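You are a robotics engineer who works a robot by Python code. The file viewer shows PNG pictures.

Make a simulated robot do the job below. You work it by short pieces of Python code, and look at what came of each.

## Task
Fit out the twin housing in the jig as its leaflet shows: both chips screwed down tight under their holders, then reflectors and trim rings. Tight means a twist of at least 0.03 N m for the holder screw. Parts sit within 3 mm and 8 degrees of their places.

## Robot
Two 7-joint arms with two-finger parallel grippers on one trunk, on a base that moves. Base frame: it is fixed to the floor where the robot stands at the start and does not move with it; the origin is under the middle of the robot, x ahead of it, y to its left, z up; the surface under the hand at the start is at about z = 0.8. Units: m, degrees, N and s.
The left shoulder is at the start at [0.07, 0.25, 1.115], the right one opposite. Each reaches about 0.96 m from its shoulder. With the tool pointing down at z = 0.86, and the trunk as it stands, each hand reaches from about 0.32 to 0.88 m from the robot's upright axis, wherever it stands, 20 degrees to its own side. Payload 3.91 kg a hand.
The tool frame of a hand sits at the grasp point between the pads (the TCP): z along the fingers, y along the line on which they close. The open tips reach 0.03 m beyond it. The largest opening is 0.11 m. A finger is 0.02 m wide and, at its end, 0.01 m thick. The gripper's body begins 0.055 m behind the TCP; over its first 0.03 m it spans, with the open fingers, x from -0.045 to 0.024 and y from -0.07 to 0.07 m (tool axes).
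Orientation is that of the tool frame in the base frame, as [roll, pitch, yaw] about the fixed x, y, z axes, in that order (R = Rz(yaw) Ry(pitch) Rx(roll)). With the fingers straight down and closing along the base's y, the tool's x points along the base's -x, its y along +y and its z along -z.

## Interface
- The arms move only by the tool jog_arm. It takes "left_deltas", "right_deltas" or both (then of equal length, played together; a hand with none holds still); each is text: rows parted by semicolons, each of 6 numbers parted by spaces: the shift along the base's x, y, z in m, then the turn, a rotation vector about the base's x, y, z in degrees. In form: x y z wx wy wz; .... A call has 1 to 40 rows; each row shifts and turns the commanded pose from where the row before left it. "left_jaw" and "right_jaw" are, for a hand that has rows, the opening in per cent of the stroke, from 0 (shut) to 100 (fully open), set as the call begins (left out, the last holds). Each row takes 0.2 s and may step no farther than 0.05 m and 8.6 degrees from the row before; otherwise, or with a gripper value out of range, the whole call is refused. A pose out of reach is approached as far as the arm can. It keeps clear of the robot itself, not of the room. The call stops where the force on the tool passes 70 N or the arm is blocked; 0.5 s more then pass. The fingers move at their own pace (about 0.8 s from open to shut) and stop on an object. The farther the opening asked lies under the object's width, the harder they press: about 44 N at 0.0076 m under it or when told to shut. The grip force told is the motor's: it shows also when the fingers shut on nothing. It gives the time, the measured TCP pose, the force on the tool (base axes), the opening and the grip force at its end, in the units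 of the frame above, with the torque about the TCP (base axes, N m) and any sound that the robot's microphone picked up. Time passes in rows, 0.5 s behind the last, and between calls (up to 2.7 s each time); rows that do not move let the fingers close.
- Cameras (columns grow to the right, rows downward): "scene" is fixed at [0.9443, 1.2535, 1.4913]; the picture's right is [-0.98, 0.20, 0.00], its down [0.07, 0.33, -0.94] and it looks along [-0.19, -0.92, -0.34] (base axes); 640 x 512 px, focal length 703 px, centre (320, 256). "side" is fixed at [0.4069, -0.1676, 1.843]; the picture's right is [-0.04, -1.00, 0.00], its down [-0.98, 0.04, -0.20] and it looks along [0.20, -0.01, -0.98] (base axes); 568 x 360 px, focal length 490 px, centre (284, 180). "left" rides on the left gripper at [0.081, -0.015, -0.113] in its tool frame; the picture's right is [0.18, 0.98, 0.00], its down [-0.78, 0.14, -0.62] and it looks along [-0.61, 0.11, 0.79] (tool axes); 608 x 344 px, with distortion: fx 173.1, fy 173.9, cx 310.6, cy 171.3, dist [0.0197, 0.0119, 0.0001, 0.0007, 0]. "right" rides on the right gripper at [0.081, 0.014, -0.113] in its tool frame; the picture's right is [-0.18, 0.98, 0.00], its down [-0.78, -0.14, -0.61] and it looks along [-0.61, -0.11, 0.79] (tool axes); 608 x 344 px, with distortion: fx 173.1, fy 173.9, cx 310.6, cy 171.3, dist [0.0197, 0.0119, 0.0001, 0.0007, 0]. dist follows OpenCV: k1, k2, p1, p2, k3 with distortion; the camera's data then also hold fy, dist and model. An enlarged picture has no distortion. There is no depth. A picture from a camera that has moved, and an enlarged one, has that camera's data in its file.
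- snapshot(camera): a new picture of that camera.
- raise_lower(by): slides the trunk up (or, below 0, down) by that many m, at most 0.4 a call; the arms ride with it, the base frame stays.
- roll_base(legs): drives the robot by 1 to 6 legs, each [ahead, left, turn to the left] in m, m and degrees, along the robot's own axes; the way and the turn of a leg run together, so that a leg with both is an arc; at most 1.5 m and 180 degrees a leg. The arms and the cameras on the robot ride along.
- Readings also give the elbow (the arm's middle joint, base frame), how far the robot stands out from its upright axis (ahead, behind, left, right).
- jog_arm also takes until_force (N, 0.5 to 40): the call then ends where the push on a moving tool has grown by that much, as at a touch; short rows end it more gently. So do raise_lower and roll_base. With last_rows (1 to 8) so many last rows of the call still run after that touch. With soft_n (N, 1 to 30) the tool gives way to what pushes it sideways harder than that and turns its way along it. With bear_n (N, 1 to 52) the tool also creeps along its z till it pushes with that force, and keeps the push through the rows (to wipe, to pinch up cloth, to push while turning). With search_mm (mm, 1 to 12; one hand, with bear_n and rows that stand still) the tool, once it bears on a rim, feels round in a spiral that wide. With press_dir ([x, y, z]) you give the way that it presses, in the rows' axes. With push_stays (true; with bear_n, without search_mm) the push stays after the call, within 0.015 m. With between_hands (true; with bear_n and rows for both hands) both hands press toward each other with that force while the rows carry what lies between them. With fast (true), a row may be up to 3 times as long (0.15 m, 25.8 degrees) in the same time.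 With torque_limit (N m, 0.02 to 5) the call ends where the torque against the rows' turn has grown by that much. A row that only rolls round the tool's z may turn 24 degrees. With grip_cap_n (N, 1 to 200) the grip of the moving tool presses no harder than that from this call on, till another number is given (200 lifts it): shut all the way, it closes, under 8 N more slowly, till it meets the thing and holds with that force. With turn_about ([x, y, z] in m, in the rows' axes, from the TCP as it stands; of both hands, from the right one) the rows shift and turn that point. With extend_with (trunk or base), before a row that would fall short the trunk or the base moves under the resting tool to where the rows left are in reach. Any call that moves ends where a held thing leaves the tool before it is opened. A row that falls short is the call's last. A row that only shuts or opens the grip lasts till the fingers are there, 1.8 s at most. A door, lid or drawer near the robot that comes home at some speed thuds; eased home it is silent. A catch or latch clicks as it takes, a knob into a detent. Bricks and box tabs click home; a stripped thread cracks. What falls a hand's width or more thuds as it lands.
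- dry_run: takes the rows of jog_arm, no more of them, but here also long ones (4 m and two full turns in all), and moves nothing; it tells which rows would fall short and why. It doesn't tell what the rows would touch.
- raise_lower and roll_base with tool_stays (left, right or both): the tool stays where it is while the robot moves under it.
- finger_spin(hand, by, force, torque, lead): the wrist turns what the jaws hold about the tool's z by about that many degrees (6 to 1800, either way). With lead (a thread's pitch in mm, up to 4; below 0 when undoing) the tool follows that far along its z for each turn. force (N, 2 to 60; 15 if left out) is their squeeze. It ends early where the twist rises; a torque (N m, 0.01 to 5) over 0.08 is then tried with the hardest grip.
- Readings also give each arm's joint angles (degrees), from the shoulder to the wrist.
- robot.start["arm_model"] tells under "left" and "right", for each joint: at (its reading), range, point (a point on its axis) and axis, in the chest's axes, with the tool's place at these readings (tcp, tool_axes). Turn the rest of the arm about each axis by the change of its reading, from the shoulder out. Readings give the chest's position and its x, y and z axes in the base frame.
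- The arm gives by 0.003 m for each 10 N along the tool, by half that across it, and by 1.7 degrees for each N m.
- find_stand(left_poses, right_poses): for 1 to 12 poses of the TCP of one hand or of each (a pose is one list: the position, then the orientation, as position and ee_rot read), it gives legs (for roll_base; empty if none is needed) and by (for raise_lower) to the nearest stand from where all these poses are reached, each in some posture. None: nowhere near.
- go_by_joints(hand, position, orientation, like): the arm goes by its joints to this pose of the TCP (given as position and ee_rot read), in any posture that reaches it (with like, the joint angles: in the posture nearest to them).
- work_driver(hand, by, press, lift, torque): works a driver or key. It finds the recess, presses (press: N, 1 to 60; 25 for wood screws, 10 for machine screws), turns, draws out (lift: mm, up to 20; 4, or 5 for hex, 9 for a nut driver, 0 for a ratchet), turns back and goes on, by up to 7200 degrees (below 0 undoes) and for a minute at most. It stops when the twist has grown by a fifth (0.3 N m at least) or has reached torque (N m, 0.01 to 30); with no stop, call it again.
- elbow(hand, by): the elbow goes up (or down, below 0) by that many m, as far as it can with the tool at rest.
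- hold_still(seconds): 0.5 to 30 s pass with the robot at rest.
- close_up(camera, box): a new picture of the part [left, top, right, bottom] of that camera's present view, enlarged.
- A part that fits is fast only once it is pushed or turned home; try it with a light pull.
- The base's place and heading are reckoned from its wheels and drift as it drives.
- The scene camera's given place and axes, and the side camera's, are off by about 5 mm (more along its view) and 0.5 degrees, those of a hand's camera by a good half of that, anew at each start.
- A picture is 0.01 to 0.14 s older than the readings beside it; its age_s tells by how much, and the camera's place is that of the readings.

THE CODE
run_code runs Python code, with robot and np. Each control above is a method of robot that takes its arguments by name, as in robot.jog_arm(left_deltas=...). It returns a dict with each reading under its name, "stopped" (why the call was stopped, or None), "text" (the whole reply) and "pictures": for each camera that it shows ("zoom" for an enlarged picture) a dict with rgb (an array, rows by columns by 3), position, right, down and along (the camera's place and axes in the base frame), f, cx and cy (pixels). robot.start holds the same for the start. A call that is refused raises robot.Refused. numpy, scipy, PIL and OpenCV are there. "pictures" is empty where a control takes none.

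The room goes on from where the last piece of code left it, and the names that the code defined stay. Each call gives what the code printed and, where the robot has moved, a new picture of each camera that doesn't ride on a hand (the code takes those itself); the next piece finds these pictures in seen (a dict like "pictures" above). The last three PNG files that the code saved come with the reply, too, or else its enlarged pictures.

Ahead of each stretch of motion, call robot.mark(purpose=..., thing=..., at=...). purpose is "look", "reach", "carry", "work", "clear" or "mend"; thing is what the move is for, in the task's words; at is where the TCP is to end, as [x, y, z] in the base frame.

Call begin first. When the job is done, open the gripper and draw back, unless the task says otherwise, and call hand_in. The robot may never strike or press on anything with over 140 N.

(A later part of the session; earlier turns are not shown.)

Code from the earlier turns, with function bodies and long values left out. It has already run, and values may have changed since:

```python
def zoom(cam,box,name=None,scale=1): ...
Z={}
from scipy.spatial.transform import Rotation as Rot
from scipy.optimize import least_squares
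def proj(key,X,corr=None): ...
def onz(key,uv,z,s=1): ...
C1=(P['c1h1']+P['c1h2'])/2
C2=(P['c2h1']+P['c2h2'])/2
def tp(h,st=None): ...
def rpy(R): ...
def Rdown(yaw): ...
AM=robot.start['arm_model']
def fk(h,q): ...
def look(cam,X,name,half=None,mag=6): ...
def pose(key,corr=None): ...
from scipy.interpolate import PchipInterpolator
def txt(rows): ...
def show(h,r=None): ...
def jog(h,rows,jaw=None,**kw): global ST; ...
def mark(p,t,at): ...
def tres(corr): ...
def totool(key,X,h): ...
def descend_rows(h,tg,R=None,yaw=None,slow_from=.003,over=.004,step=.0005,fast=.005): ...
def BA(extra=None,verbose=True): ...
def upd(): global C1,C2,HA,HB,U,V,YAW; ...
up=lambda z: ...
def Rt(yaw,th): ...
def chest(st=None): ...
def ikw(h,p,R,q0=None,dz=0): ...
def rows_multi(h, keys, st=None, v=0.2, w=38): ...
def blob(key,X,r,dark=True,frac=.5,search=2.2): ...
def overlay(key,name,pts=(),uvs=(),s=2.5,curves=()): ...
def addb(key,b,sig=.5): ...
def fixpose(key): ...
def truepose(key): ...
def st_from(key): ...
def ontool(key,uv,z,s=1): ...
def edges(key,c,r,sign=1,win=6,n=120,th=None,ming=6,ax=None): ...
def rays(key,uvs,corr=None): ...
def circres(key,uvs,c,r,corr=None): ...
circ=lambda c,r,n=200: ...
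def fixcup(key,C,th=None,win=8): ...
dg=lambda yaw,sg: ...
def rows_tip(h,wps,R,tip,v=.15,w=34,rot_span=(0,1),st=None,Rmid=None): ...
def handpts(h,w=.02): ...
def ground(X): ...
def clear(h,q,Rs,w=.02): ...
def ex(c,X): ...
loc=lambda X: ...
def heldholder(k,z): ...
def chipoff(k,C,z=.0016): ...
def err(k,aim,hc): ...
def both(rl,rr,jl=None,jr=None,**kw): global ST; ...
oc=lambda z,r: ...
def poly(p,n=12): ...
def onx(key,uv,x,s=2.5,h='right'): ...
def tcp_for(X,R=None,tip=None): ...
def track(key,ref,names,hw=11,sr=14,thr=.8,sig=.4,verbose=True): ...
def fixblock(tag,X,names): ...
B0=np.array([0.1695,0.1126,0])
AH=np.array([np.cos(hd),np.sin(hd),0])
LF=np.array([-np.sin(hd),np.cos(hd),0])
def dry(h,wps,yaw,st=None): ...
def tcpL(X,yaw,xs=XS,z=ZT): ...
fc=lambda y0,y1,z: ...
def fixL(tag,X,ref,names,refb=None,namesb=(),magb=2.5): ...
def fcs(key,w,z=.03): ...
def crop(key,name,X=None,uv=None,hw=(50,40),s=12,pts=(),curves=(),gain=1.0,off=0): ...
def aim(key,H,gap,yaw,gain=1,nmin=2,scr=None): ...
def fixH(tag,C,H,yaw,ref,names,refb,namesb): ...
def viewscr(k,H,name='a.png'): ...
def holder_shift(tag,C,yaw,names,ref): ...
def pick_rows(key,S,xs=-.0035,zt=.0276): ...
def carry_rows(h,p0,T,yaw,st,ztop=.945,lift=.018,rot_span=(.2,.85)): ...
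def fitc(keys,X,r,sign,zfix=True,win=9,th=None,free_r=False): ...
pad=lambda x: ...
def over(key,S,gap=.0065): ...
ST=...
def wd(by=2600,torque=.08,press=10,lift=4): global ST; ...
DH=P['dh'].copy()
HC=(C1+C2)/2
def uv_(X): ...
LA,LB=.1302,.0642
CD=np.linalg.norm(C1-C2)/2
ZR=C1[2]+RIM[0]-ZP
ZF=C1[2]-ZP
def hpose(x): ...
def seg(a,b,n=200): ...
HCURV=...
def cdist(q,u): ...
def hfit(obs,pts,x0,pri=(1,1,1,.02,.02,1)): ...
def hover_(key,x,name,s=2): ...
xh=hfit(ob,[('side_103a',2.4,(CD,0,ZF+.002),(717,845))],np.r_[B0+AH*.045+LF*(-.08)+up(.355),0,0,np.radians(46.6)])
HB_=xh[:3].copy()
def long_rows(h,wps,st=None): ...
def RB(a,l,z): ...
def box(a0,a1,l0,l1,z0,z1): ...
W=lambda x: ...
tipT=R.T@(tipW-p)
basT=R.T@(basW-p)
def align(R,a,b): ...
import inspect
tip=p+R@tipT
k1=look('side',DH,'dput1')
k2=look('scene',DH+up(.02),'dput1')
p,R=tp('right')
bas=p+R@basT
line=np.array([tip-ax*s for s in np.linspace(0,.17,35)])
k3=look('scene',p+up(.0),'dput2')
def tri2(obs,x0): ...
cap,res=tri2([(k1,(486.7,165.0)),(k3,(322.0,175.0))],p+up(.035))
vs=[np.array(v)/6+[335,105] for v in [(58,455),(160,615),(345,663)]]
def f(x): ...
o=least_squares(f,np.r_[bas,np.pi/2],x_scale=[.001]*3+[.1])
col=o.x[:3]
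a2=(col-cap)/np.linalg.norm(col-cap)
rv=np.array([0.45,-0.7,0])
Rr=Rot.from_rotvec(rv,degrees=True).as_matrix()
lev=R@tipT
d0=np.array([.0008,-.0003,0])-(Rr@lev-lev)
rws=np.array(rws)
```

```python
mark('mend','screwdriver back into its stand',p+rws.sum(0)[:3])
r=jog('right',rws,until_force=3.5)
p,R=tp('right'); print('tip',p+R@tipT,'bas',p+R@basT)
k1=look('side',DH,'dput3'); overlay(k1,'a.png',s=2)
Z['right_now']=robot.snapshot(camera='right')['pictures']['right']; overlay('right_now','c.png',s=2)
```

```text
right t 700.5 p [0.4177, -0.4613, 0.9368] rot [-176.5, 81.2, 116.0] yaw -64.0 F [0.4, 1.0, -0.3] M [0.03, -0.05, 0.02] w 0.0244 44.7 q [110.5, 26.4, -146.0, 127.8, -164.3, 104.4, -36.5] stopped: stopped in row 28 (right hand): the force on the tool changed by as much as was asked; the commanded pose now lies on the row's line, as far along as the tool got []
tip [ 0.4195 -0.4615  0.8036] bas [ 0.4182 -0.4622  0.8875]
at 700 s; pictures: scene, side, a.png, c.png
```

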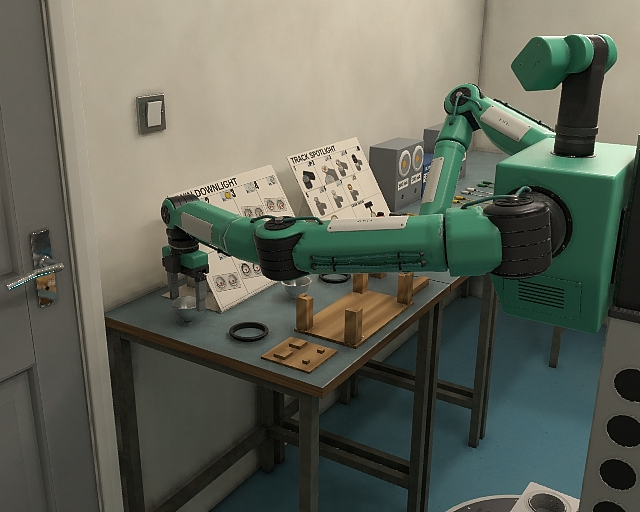

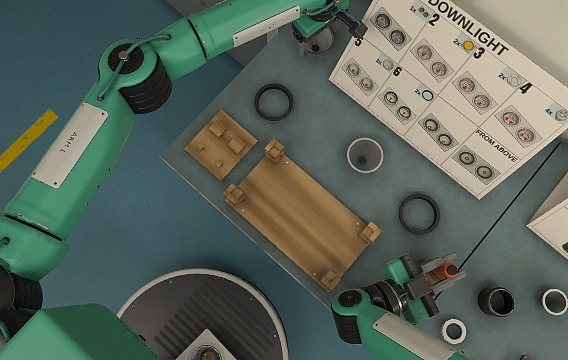

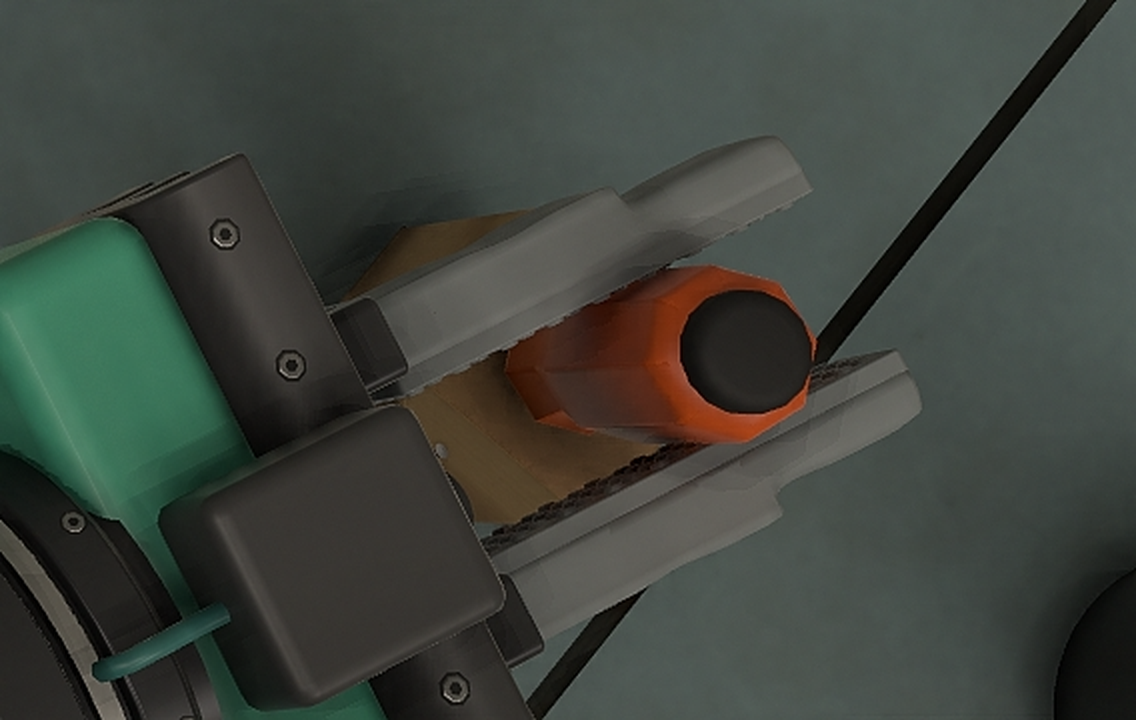

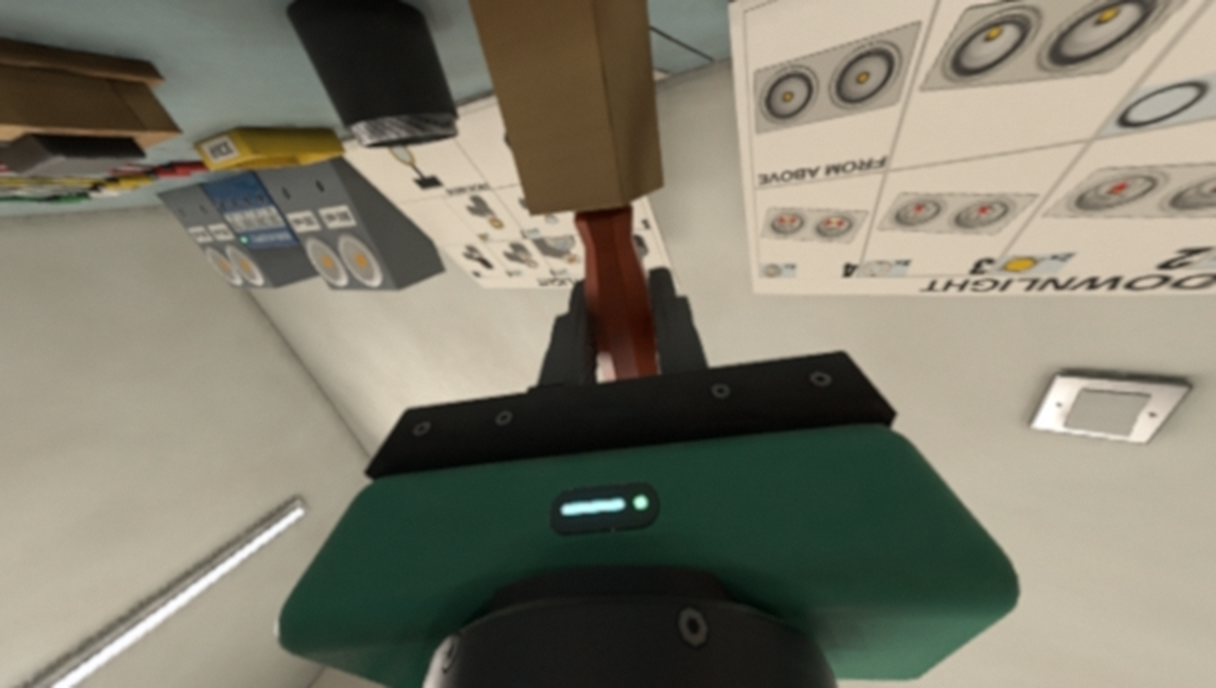

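```python
print({k:AM['right'][k] for k in ['range']})
print(np.array(AM['right']['point']).round(3), AM['right']['tcp'], AM['right']['at'])
p,R=tp('right')
def toR(X): d=np.array(X)-B0; return np.array([d@AH,d@LF,X[2]])
print(toR(p), toR(HB_), toR(np.r_[HC[:2],.88]) if 'HC' in globals() else None, toR(ST['chest position']))
cands={
 'A':[(p+up(.07)-R[:,2]*.02,R),(RB(.48,-.40,1.04),Rdown(-66)),(RB(.34,-.54,1.02),Rdown(-145)),(RB(.24,-.56,.93),Rdown(-227)),(RB(.22,-.48,.70),Rdown(-227)),(RB(.12,-.25,.52),Rdown(-227)),(HB_+up(.10),Rdown(133)),(HB_+up(.008),Rdown(133))],
}
for k,w in cands.items():
    print(k,robot.dry_run(right_deltas=txt(long_rows('right',w)))['text'])
```

```text
{'range': [[-66.0, 170.0], [-23.0, 147.0], [-147.0, 147.0], [2.0, 144.0], [-164.0, 164.0], [-115.0, 115.0], [-172.0, 172.0]]}
[[ 0.066 -0.173  0.001]
 [ 0.066 -0.248  0.001]
 [ 0.095 -0.364  0.013]
 [ 0.179 -0.629  0.051]
 [ 0.265 -0.568  0.108]
 [ 0.422 -0.404  0.216]
 [ 0.423 -0.404  0.162]] [0.4235, -0.4043, 0.0265] [111.78, 74.83, -79.46, 115.67, -69.88, 115.29, -134.14]
[ 0.5747 -0.2464  0.9368] [ 0.0435 -0.0847  0.3434] [0.49   0.0228 0.88  ] [0.0052 0.0023 1.133 ]
A right hand would fall short: row 6, 7, 8 (row 6: joint 5 at its end (1 is at the shoulder); short by 0.084 m and 0.0 degrees; another posture of the arm reaches the last pose; with extend_with the robot looks for a place from which the rows are in reach)
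at 700 s; pictures: scene, side
```

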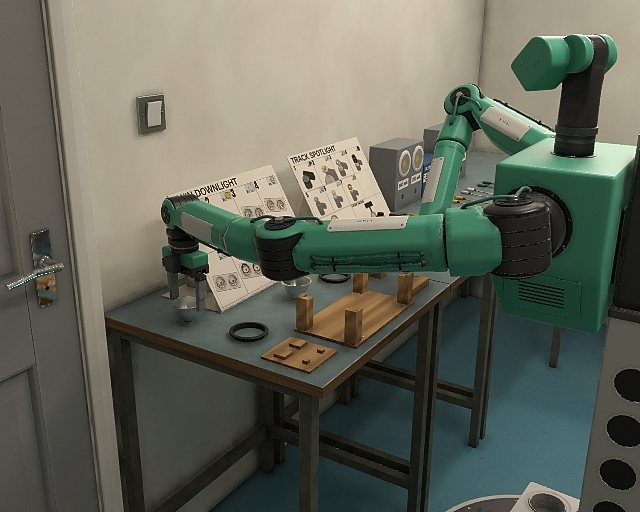

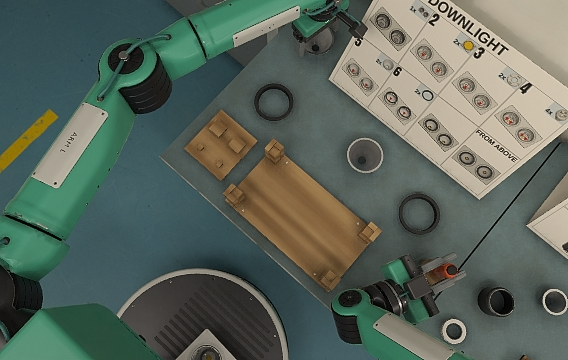

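```python
c_,Rc_=chest()
def wpts(h,q,dz=0):
    pp,RR,pts=fk(h,q); return [toR(c_+up(dz)+Rc_@x) for x in pts+[pp]]
rng=np.random.default_rng(0); lo,hi=np.array(AM['right']['range']).T
def family(X,Rn,n=60,dz=0,h='right'):
    lo,hi=np.array(AM[h]['range']).T; sol=[]
    for i in range(n):
        q,e=ikw(h,X,Rn,q0=rng.uniform(lo,hi),dz=dz)
        if e<1.0: sol.append(q)
    sol=sorted(sol,key=lambda q:(q[5]>0,q[2])); return sol
for q in family(HB_+up(.008),Rdown(133)):
    w=wpts('right',q); print(q.round(0),'elbow',w[3].round(2),'wrist',w[5].round(2))
```

```text
[  29.    7. -145.   80.   14.  -53.  -39.] elbow [ 0.25 -0.28  0.78] wrist [ 0.04 -0.08  0.54]
[  29.    7. -145.   80.   14.  -53.  -39.] elbow [ 0.25 -0.28  0.78] wrist [ 0.04 -0.08  0.54]
[  23.   14. -132.   80.   10.  -56.  -51.] elbow [ 0.21 -0.33  0.77] wrist [ 0.04 -0.08  0.54]
[  20.   16. -127.   80.    8.  -56.  -56.] elbow [ 0.19 -0.34  0.76] wrist [ 0.04 -0.08  0.54]
[  10.   21. -109.   80.    3.  -57.  -70.] elbow [ 0.13 -0.37  0.76] wrist [ 0.04 -0.08  0.54]
[-10.  22. -79.  80.  -7. -57. -93.] elbow [ 0.01 -0.38  0.76] wrist [ 0.04 -0.08  0.54]
[ -27.   15.  -51.   80.  -15.  -53. -116.] elbow [-0.09 -0.33  0.78] wrist [ 0.04 -0.08  0.54]
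[ -27.   14.  -50.   80.  -15.  -53. -117.] elbow [-0.1  -0.33  0.78] wrist [ 0.04 -0.08  0.54]
[ -29.   13.  -46.   80.  -16.  -52. -121.] elbow [-0.11 -0.32  0.78] wrist [ 0.04 -0.08  0.54]
[-33.   9. -39.  80. 162.  51.  53.] elbow [-0.13 -0.29  0.79] wrist [ 0.04 -0.08  0.54]
[-33.   9. -39.  80. 162.  51.  53.] elbow [-0.13 -0.29  0.79] wrist [ 0.04 -0.08  0.54]
[-33.   9. -39.  80. 162.  51.  52.] elbow [-0.13 -0.29  0.79] wrist [ 0.04 -0.08  0.54]
[-33.   9. -39.  80. 162.  51.  52.] elbow [-0.13 -0.29  0.79] wrist [ 0.04 -0.08  0.54]
[-33.   9. -39.  80. 162.  50.  52.] elbow [-0.13 -0.29  0.79] wrist [ 0.04 -0.08  0.54]
[-39.  -3. -22.  80. 158.  46.  35.] elbow [-0.17 -0.22  0.81] wrist [ 0.04 -0.08  0.54]
[-40.  -5. -18.  80. 158.  44.  31.] elbow [-0.17 -0.2   0.82] wrist [ 0.04 -0.08  0.54]
[-43. -21.   2.  80. 157.  38.   7.] elbow [-0.17 -0.1   0.85] wrist [ 0.04 -0.08  0.54]
at 700 s; pictures: none, as the robot has not moved
```

```python
S1=p+up(.085)+AH*(-.05)
q1,e=ikw('right',S1,R); print('q1',q1.round(0),e)
for S2 in [RB(.24,-.55,1.0),RB(.22,-.52,.92)]:
    print('S2',toR(S2))
    for q in family(S2,Rdown(133),n=40):
        w=wpts('right',q)
        if q[5]<0: print(q.round(0),'elbow',w[3].round(2),'wrist',w[5].round(2))
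print('jig')
HC=(C1+C2)/2
for q in family(np.r_[HC[:2],.8915],Rdown(136.6),n=40):
    w=wpts('right',q)
    if q[5]<0: print(q.round(0),'elbow',w[3].round(2),'wrist',w[5].round(2))
```

```text
q1 [ 122.   31. -143.  140. -158.  107.  -41.] 0.0005846086136725058
S2 [ 0.24 -0.55  1.  ]
[ 113.  121.  -93.  132.   93. -110. -165.] elbow [-0.1  -0.6   1.06] wrist [ 0.24 -0.55  1.19]
[  90.  122.  -80.  132.   97.  -98. -166.] elbow [-0.12 -0.6   1.14] wrist [ 0.24 -0.55  1.19]
[  65.  126.  -67.  132.  103.  -82. -169.] elbow [-0.13 -0.58  1.23] wrist [ 0.24 -0.55  1.19]
[  76.    3.   72.  132.  -92. -113.   50.] elbow [ 0.46 -0.29  1.04] wrist [ 0.24 -0.55  1.19]
[  76.    3.   72.  132.  -92. -113.   50.] elbow [ 0.46 -0.29  1.04] wrist [ 0.24 -0.55  1.19]
[  76.    3.   72.  132.  -92. -113.   50.] elbow [ 0.46 -0.29  1.04] wrist [ 0.24 -0.55  1.19]
[  76.    3.   72.  132.  -92. -113.   50.] elbow [ 0.46 -0.29  1.04] wrist [ 0.24 -0.55  1.19]
[ -62.   59.   85.  132.   92. -113. -165.] elbow [-0.1  -0.6   1.04] wrist [ 0.24 -0.55  1.19]
[ -64.   59.   85.  132.   92. -112. -165.] elbow [-0.1  -0.6   1.05] wrist [ 0.24 -0.55  1.19]
[ 101.   -2.   86.  132. -101.  -86.   53.] elbow [ 0.46 -0.26  1.21] wrist [ 0.24 -0.55  1.19]
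[ 115.   -2.   94.  132. -107.  -71.   57.] elbow [ 0.43 -0.25  1.3 ] wrist [ 0.24 -0.55  1.19]
[ 123.   -1.   98.  132. -112.  -64.   60.] elbow [ 0.41 -0.26  1.35] wrist [ 0.24 -0.55  1.19]
S2 [ 0.22 -0.52  0.92]
[  90.  125.  -95.  138.   86.  -87. -163.] elbow [-0.14 -0.58  1.13] wrist [ 0.22 -0.52  1.11]
[  73.  125.  -85.  138.   89.  -76. -163.] elbow [-0.13 -0.58  1.2 ] wrist [ 0.22 -0.52  1.11]
[  43.  129.  -71.  138.   95.  -56. -164.] elbow [-0.09 -0.57  1.31] wrist [ 0.22 -0.52  1.11]
[  32.  132.  -66.  138.   98.  -48. -165.] elbow [-0.06 -0.56  1.35] wrist [ 0.22 -0.52  1.11]
[ -64.   52.   72.  138.   81. -104. -165.] elbow [-0.14 -0.57  1.03] wrist [ 0.22 -0.52  1.11]
[  65.   -2.   82.  138.  -78. -113.   51.] elbow [ 0.44 -0.25  0.97] wrist [ 0.22 -0.52  1.11]
[  65.   -2.   82.  138.  -78. -113.   51.] elbow [ 0.44 -0.25  0.97] wrist [ 0.22 -0.52  1.11]
[  65.   -2.   82.  138.  -78. -113.   51.] elbow [ 0.44 -0.25  0.97] wrist [ 0.22 -0.52  1.11]
[  65.   -2.   82.  138.  -78. -113.   51.] elbow [ 0.44 -0.25  0.97] wrist [ 0.22 -0.52  1.11]
[  65.   -2.   82.  138.  -78. -113.   51.] elbow [ 0.44 -0.25  0.97] wrist [ 0.22 -0.52  1.11]
[ 88.  -3.  94. 138. -86. -89.  48.] elbow [ 0.47 -0.25  1.11] wrist [ 0.22 -0.52  1.11]
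[ 89.  -3.  94. 138. -86. -88.  48.] elbow [ 0.47 -0.25  1.12] wrist [ 0.22 -0.52  1.11]
[ 91.  -2.  96. 138. -87. -85.  48.] elbow [ 0.47 -0.25  1.14] wrist [ 0.22 -0.52  1.11]
[ 95.  -2.  97. 138. -88. -82.  47.] elbow [ 0.47 -0.25  1.16] wrist [ 0.22 -0.52  1.11]
[168.  28. 123. 138. 159. -12. 142.] elbow [ 0.15 -0.45  1.47] wrist [ 0.22 -0.52  1.11]
[168.  28. 123. 138. 159. -12. 142.] elbow [ 0.15 -0.45  1.47] wrist [ 0.22 -0.52  1.11]
[168.  28. 123. 138. 159. -12. 142.] elbow [ 0.15 -0.45  1.47] wrist [ 0.22 -0.52  1.11]
jig
[ 91.  17. -99. 105.  89. -81. -92.] elbow [ 0.46 -0.34  1.14] wrist [0.49 0.02 1.08]
[ 90.  17. -98. 105.  88. -82. -92.] elbow [ 0.46 -0.34  1.13] wrist [0.49 0.02 1.08]
at 700 s; pictures: none, as the robot has not moved
```

```python
from scipy.spatial.transform import RotationSpline
def path_rows(h,wps,v=.22,w=38,st=None,ease=.6,wt=.0022,nmin=1):
    p0,R0=tp(h,st); pts=np.array([p0]+[np.array(x,float) for x,_ in wps]); Rs=[R0]+[r_ for _,r_ in wps]
    drv=np.array([Rot.from_matrix(b@a.T).as_rotvec(degrees=True) for a,b in zip(Rs[:-1],Rs[1:])]); ang=np.linalg.norm(drv,axis=1)
    ds=np.maximum(np.linalg.norm(np.diff(pts,axis=0),axis=1)/v,ang/w)+1e-6; s=np.r_[0,np.cumsum(ds)]; f=PchipInterpolator(s/s[-1],pts)
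    def Rat(e):
        x=e*s[-1]; i=min(np.searchsorted(s,x,side='right')-1,len(ds)-1); return Rot.from_rotvec(drv[i]*(x-s[i])/ds[i],degrees=True).as_matrix()@Rs[i]
    n=max(nmin,int(np.ceil(s[-1]/.2)))
    while True:
        t=np.linspace(0,1,n+1); e=(1-ease)*t+ease*(3*t*t-2*t**3); q=f(e); RR=[Rat(x) for x in e]
        dp=np.diff(q,axis=0); da=np.array([Rot.from_matrix(b@a.T).as_rotvec(degrees=True) for a,b in zip(RR[:-1],RR[1:])])
        if np.linalg.norm(dp,axis=1).max()<=min(.049,v*.2*1.1) and np.linalg.norm(da,axis=1).max()<=min(8.4,w*.2*1.1): break
        n+=1
    return np.c_[dp,da]
def poses_of(h,rws,st=None):
    p_,R_=tp(h,st); out=[]
    for r_ in rws:
        p_=p_+r_[:3]; R_=Rot.from_rotvec(r_[3:],degrees=True).as_matrix()@R_; out.append((p_,R_))
    return out
def slerp(Ra,Rb,a): return Rot.from_rotvec(Rot.from_matrix(Rb@Ra.T).as_rotvec()*a).as_matrix()@Ra
p,R=tp('right')
w1=[(p+up(.02)-AH*.004,R),(p+up(.075)-AH*.035-LF*.02,slerp(R,Rdown(-66),.15)),(RB(.43,-.42,1.02),slerp(R,Rdown(-70),.65)),(RB(.29,-.55,.99),Rdown(-80)),(RB(.21,-.54,.86),Rdown(-88)),(RB(.17,-.44,.63),Rdown(-95))]
rw=path_rows('right',w1,v=.22,w=40,ease=.5); rw=np.r_[np.zeros((2,6)),rw]; print(len(rw))
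print(robot.dry_run(right_deltas=txt(rw))['text'])
q=np.array(ST['right_joint angles'])
for i,(X,Rn) in enumerate(poses_of('right',rw)):
    q,e=ikw('right',X,Rn,q0=q); w=wpts('right',q)
    if i%2: print(i,toR(X).round(3),q.round(0),round(e,1),'el',w[3].round(2),'wr',w[5].round(2),'cam',toR(X+Rn@[.081,.014,-.113]).round(2))
```

```text
29
every row is in reach
1 [ 0.575 -0.246  0.937] [ 110.   26. -145.  127. -162.  104.  -37.] 5.6 el [ 0.42 -0.41  1.24] wr [ 0.41 -0.16  0.97] cam [ 0.47 -0.18  0.87]
3 [ 0.563 -0.25   0.978] [ 117.   30. -144.  132. -159.  100.  -40.] 0.0 el [ 0.39 -0.44  1.28] wr [ 0.39 -0.17  1.02] cam [ 0.45 -0.19  0.92]
5 [ 0.536 -0.27   1.012] [ 127.   39. -142.  138. -150.   91.  -48.] 0.0 el [ 0.34 -0.49  1.31] wr [ 0.38 -0.2   1.08] cam [ 0.42 -0.2   0.98]
7 [ 0.508 -0.308  1.017] [ 136.   50. -145.  141. -140.   81.  -59.] 0.0 el [ 0.27 -0.55  1.31] wr [ 0.36 -0.24  1.12] cam [ 0.39 -0.24  1.01]
9 [ 0.475 -0.363  1.019] [ 144.   69. -145.  141. -125.   77.  -82.] 0.0 el [ 0.17 -0.62  1.25] wr [ 0.36 -0.31  1.16] cam [ 0.36 -0.29  1.05]
11 [ 0.431 -0.419  1.02 ] [ 153.   89. -142.  138. -109.   88. -106.] 0.0 el [ 0.09 -0.65  1.14] wr [ 0.35 -0.38  1.19] cam [ 0.32 -0.35  1.08]
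13 [ 0.366 -0.48   1.014] [ 153.  107. -131.  135. -101.  107. -120.] 0.0 el [ 0.03 -0.63  1.04] wr [ 0.32 -0.46  1.2 ] cam [ 0.28 -0.41  1.1 ]
15 [ 0.303 -0.538  0.997] [ 134.  114. -111.  130.  -94.  113. -128.] 0.0 el [-0.03 -0.62  1.03] wr [ 0.29 -0.53  1.19] cam [ 0.24 -0.48  1.1 ]
17 [ 0.261 -0.558  0.956] [ 126.  122. -109.  130.  -96.  111. -131.] 0.0 el [-0.08 -0.6   1.01] wr [ 0.26 -0.56  1.15] cam [ 0.21 -0.5   1.07]
19 [ 0.215 -0.545  0.875] [ 122.  133. -117.  134. -107.  103. -133.] 0.0 el [-0.15 -0.55  0.99] wr [ 0.22 -0.54  1.06] cam [ 0.17 -0.48  0.99]
21 [ 0.194 -0.522  0.807] [ 121.  139. -128.  135. -117.   95. -132.] 0.0 el [-0.18 -0.52  0.97] wr [ 0.19 -0.52  1.  ] cam [ 0.15 -0.45  0.92]
23 [ 0.179 -0.499  0.746] [ 121.  144. -139.  134. -127.   88. -130.] 0.0 el [-0.19 -0.49  0.96] wr [ 0.18 -0.5   0.94] cam [ 0.14 -0.43  0.86]
25 [ 0.171 -0.475  0.692] [ 119.  145. -145.  131. -129.   80. -130.] 16.8 el [-0.2  -0.48  0.96] wr [ 0.16 -0.49  0.89] cam [ 0.13 -0.4   0.8 ]
27 [ 0.169 -0.451  0.648] [ 117.  145. -145.  128. -123.   73. -133.] 57.2 el [-0.21 -0.48  0.97] wr [ 0.15 -0.51  0.87] cam [ 0.13 -0.38  0.76]
at 700 s; pictures: scene, side
```

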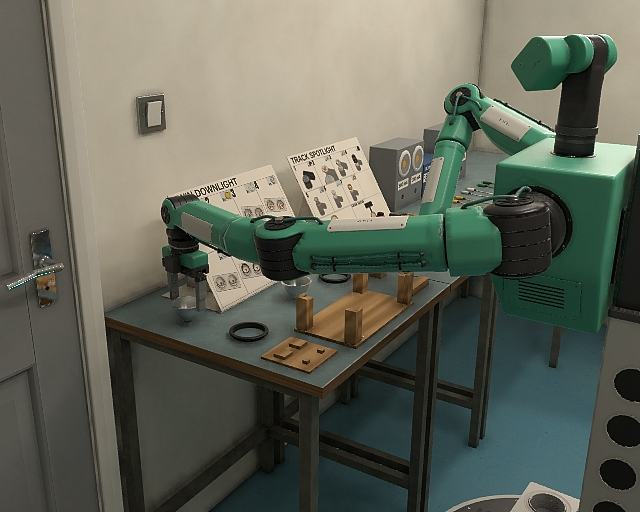

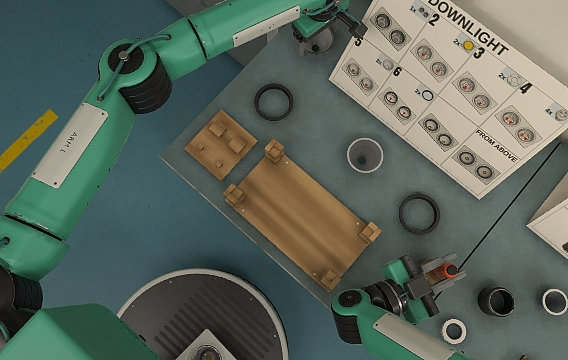

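```python
Xs=[RB(-.2,-.65,.6),RB(-.2,-.65,0),RB(.1,-.7,0)]
hits=[]
for k,v in Z.items():
    try:
        t_,Rk=pose(k); 
        if v.get('f',999)>300: continue
        n=0
        for X in Xs:
            xc=Rk.T@(X-t_)
            if xc[2]>0.05:
                u,vv=proj(k,X); H,W=v['rgb'].shape[:2]
                if 0<u<W and 0<vv<H: n+=1
        if n: hits.append((k,n,t_.round(2)))
    except Exception as e: pass
print(hits)
```

```text
[('right_tmp', 1, array([ 0.4 , -0.38,  1.14])), ('right_47f', 1, array([ 0.4 , -0.38,  1.05])), ('right_54f', 1, array([ 0.35, -0.24,  1.09])), ('right_103f', 1, array([ 0.4 , -0.38,  1.14]))]
at 700 s; pictures: none, as the robot has not moved
```

```python
mark('mend','twin housing on the base deck',w1[-1][0])
r=jog('right',rw[1:],jaw=.066); show('left'); print(r['right_elbow'],r['chest position'])
Z['right_now']=robot.snapshot(camera='right')['pictures']['right']; overlay('right_now','c.png',s=2)
```

```text
right t 706.8 p [-0.0109, -0.3238, 0.6298] rot [179.9, -0.2, 85.0] yaw -95.0 F [0.1, 0.4, -0.4] M [-0.04, 0.0, -0.03] w 0.0656 0.0 q [75.0, 90.0, -147.9, 127.1, -153.1, 40.2, -59.8] stopped: None []
left t 706.8 p [0.9294, -0.2594, 0.8709] rot [-179.9, 0.1, -143.5] yaw 36.5 F [-0.3, 0.1, -0.1] M [-0.03, 0.01, 0.01] w 0.0863 0.1 q [81.0, 19.2, -79.4, 40.5, -101.4, 88.3, -79.3] stopped: None []
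[-0.2204, -0.4111, 1.1141] [0.1725, 0.1103, 1.1342]
at 707 s; pictures: scene, side, c.png
```

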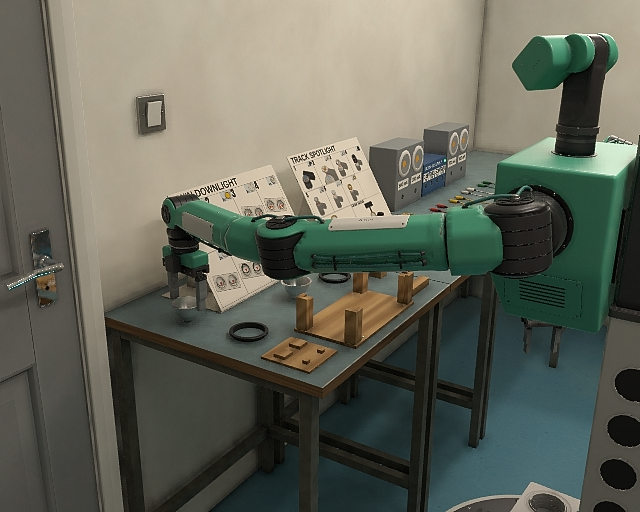

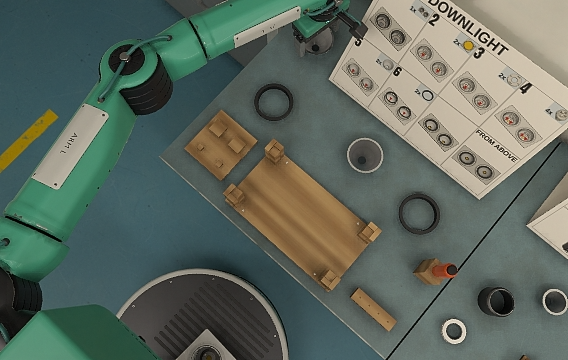

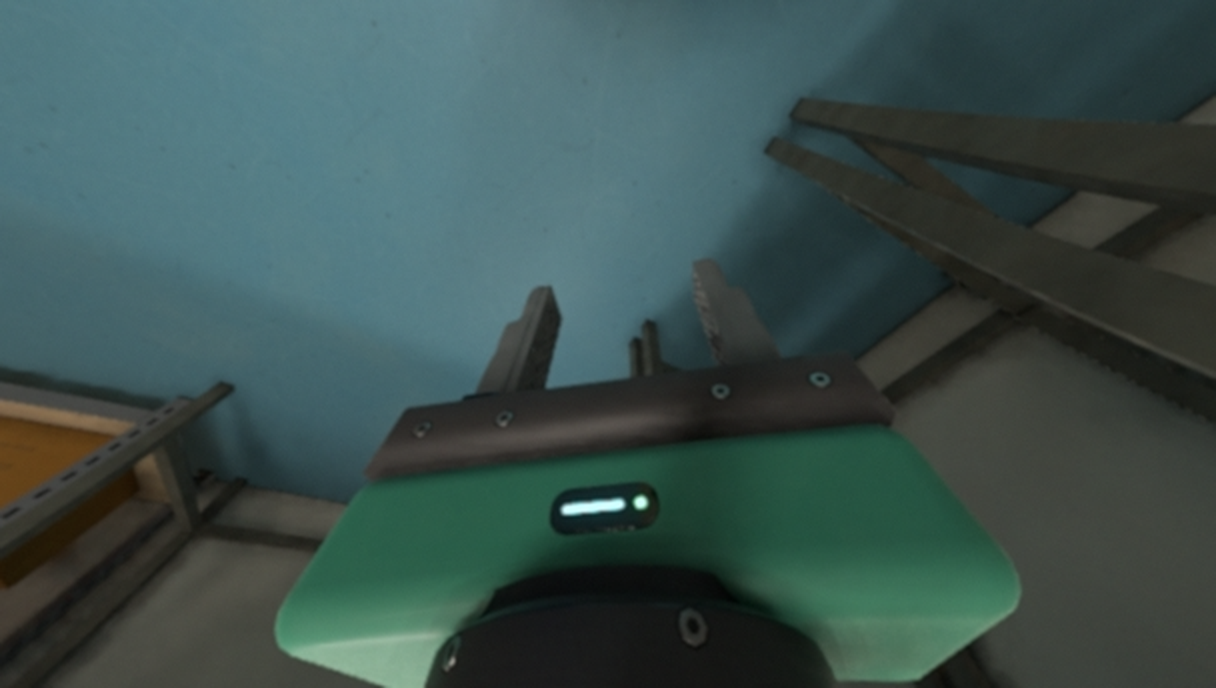

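```python
print('shelf foot',toR(onz('right_now',(113,194),0)),toR(onz('right_now',(120,241),0)),'table legs',toR(onz('right_now',(398,55),0)),toR(onz('right_now',(385,73),0)))
c_,Rc_=chest()
qa=np.array(ST['right_joint angles'])
H1=HB_+up(.085)
for q0 in ([10,21,-109,90,3,-65,-70],[25,18,-130,95,10,-65,-55]):
    qb,e=ikw('right',H1,Rdown(133),q0=np.array(q0,float)); print('qb',qb.round(0),e)
    for a in np.linspace(0,1,11):
        q=qa+(qb-qa)*a; w=wpts('right',q); pp,RR,_=fk('right',q); Rw=Rc_@RR; X=c_+Rc_@pp
        print(round(a,1),'tcp',w[7].round(2),'el',w[3].round(2),'wr',w[5].round(2),'cam',toR(X+Rw@[.081,.014,-.113]).round(2))
```

```text
shelf foot [-0.5273 -1.5484  0.    ] [-0.5304 -2.0856  0.    ] table legs [ 0.4252 -0.2671  0.    ] [ 0.4239 -0.3295  0.    ]
qb [  12.   26. -109.   97.    3.  -68.  -70.] 0.0002326480469829597
0.0 tcp [ 0.17 -0.44  0.63] el [ 0.07 -0.65  1.12] wr [ 0.17 -0.44  0.82] cam [ 0.13 -0.37  0.74]
0.1 tcp [ 0.15 -0.39  0.62] el [ 0.12 -0.64  1.1 ] wr [ 0.17 -0.43  0.8 ] cam [ 0.14 -0.34  0.75]
0.2 tcp [ 0.15 -0.34  0.6 ] el [ 0.15 -0.64  1.07] wr [ 0.18 -0.42  0.77] cam [ 0.16 -0.32  0.74]
0.3 tcp [ 0.16 -0.29  0.59] el [ 0.18 -0.62  1.04] wr [ 0.18 -0.4   0.75] cam [ 0.18 -0.29  0.73]
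0.4 tcp [ 0.18 -0.24  0.58] el [ 0.2 -0.6  1. ] wr [ 0.18 -0.37  0.72] cam [ 0.2  -0.26  0.71]
0.5 tcp [ 0.19 -0.2   0.56] el [ 0.21 -0.58  0.96] wr [ 0.17 -0.33  0.69] cam [ 0.22 -0.23  0.69]
0.6 tcp [ 0.2  -0.16  0.53] el [ 0.22 -0.55  0.92] wr [ 0.16 -0.29  0.66] cam [ 0.23 -0.21  0.66]
0.7 tcp [ 0.19 -0.14  0.5 ] el [ 0.21 -0.52  0.88] wr [ 0.13 -0.24  0.64] cam [ 0.23 -0.18  0.62]
0.8 tcp [ 0.17 -0.12  0.46] el [ 0.19 -0.49  0.84] wr [ 0.11 -0.19  0.63] cam [ 0.21 -0.16  0.59]
0.9 tcp [ 0.12 -0.1   0.44] el [ 0.17 -0.45  0.8 ] wr [ 0.08 -0.14  0.62] cam [ 0.17 -0.13  0.56]
1.0 tcp [ 0.04 -0.08  0.43] el [ 0.14 -0.41  0.77] wr [ 0.04 -0.08  0.62] cam [ 0.12 -0.1   0.54]
qb [  25.   19. -129.   97.    9.  -67.  -53.] 0.00012894776755936876
0.0 tcp [ 0.17 -0.44  0.63] el [ 0.07 -0.65  1.12] wr [ 0.17 -0.44  0.82] cam [ 0.13 -0.37  0.74]
0.1 tcp [ 0.15 -0.39  0.61] el [ 0.12 -0.64  1.1 ] wr [ 0.17 -0.43  0.8 ] cam [ 0.14 -0.34  0.74]
0.2 tcp [ 0.14 -0.34  0.6 ] el [ 0.16 -0.63  1.07] wr [ 0.18 -0.42  0.77] cam [ 0.16 -0.31  0.74]
0.3 tcp [ 0.15 -0.29  0.59] el [ 0.2  -0.62  1.04] wr [ 0.18 -0.4   0.75] cam [ 0.18 -0.29  0.73]
0.4 tcp [ 0.16 -0.24  0.58] el [ 0.23 -0.59  1.01] wr [ 0.18 -0.37  0.72] cam [ 0.2  -0.26  0.71]
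0.5 tcp [ 0.17 -0.2   0.55] el [ 0.25 -0.57  0.97] wr [ 0.17 -0.33  0.69] cam [ 0.22 -0.23  0.68]
0.6 tcp [ 0.18 -0.17  0.52] el [ 0.26 -0.53  0.93] wr [ 0.16 -0.29  0.66] cam [ 0.23 -0.21  0.64]
0.7 tcp [ 0.17 -0.14  0.49] el [ 0.26 -0.5   0.89] wr [ 0.14 -0.25  0.64] cam [ 0.22 -0.19  0.61]
0.8 tcp [ 0.15 -0.12  0.46] el [ 0.26 -0.46  0.85] wr [ 0.11 -0.2   0.63] cam [ 0.2  -0.16  0.58]
0.9 tcp [ 0.1  -0.1   0.43] el [ 0.24 -0.41  0.81] wr [ 0.08 -0.14  0.62] cam [ 0.17 -0.13  0.55]
1.0 tcp [ 0.04 -0.08  0.43] el [ 0.22 -0.36  0.78] wr [ 0.04 -0.08  0.62] cam [ 0.12 -0.1   0.54]
at 707 s; pictures: none, as the robot has not moved
```

```python
H1=HB_+up(.09)
qb,e=ikw('right',H1,Rdown(133),q0=np.array([12,26,-109,97,3,-68,-70.]))
mark('mend','twin housing on the base deck',H1)
ST=robot.go_by_joints(hand='right',position=[float(x) for x in H1],orientation=[float(x) for x in rpy(Rdown(133))],like=[float(x) for x in qb]); show('right'); show('left'); print(ST['right_elbow'],ST['chest position'])
Z['right_hb1']=robot.snapshot(camera='right')['pictures']['right']; overlay('right_hb1','c.png',s=2.2)
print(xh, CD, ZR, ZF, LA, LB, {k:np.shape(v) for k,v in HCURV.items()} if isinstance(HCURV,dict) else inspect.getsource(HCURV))
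```

```text
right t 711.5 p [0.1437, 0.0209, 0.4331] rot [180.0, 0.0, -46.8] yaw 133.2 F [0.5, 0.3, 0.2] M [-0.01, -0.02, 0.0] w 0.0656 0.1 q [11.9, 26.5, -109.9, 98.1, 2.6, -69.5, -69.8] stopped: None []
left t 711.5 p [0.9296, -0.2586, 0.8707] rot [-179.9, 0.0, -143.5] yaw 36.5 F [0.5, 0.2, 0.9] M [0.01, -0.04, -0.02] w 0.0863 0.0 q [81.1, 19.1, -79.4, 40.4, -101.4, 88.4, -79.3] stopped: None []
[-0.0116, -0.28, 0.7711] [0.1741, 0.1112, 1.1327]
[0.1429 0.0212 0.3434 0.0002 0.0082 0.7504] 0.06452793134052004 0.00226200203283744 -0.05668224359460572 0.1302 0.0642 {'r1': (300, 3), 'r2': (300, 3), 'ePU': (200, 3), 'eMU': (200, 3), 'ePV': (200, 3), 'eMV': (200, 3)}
at 712 s; pictures: scene, side, c.png
```

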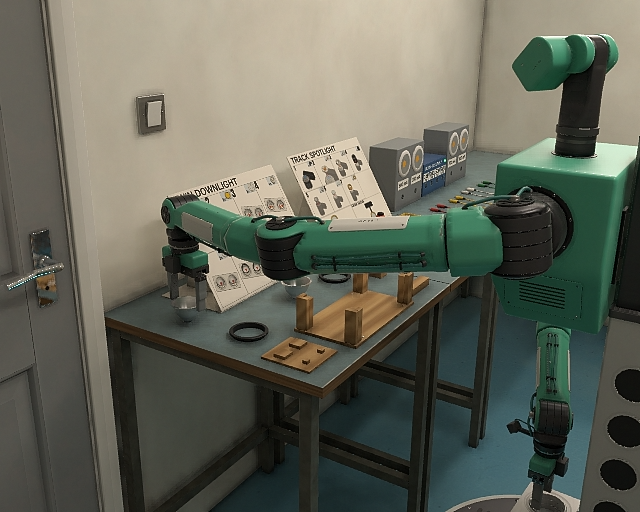

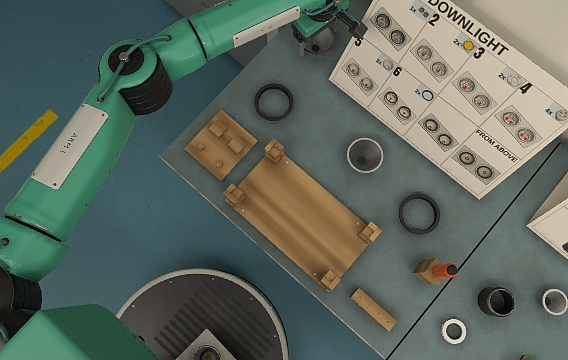

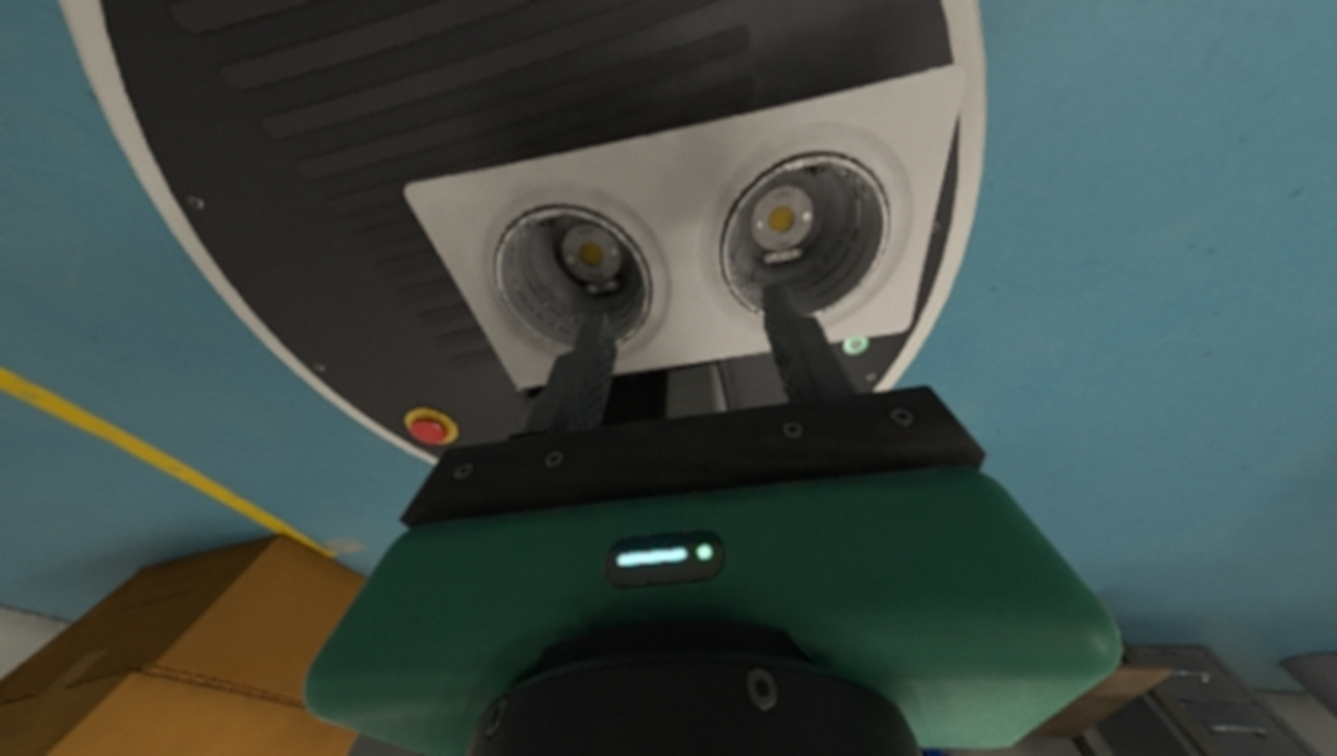

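```python
Z['right_hb2']=zoom('right',[170,15,450,173]); Z['right_hb2']['st']={a:ST[a] for a in ST if a.startswith('right')}
hover_('right_hb2',xh,'a.png',s=2.4)
th,Rh=hpose(xh)
ka=look('right',th+Rh@[CD,0,-.04],'hb3',mag=5); kb=look('right',th+Rh@[-CD,0,-.04],'hb4',mag=5)
overlay(ka,'b.png',s=2.2); overlay(kb,'c.png',s=2.2)
```

```text
at 712 s; pictures: a.png, b.png, c.png
```

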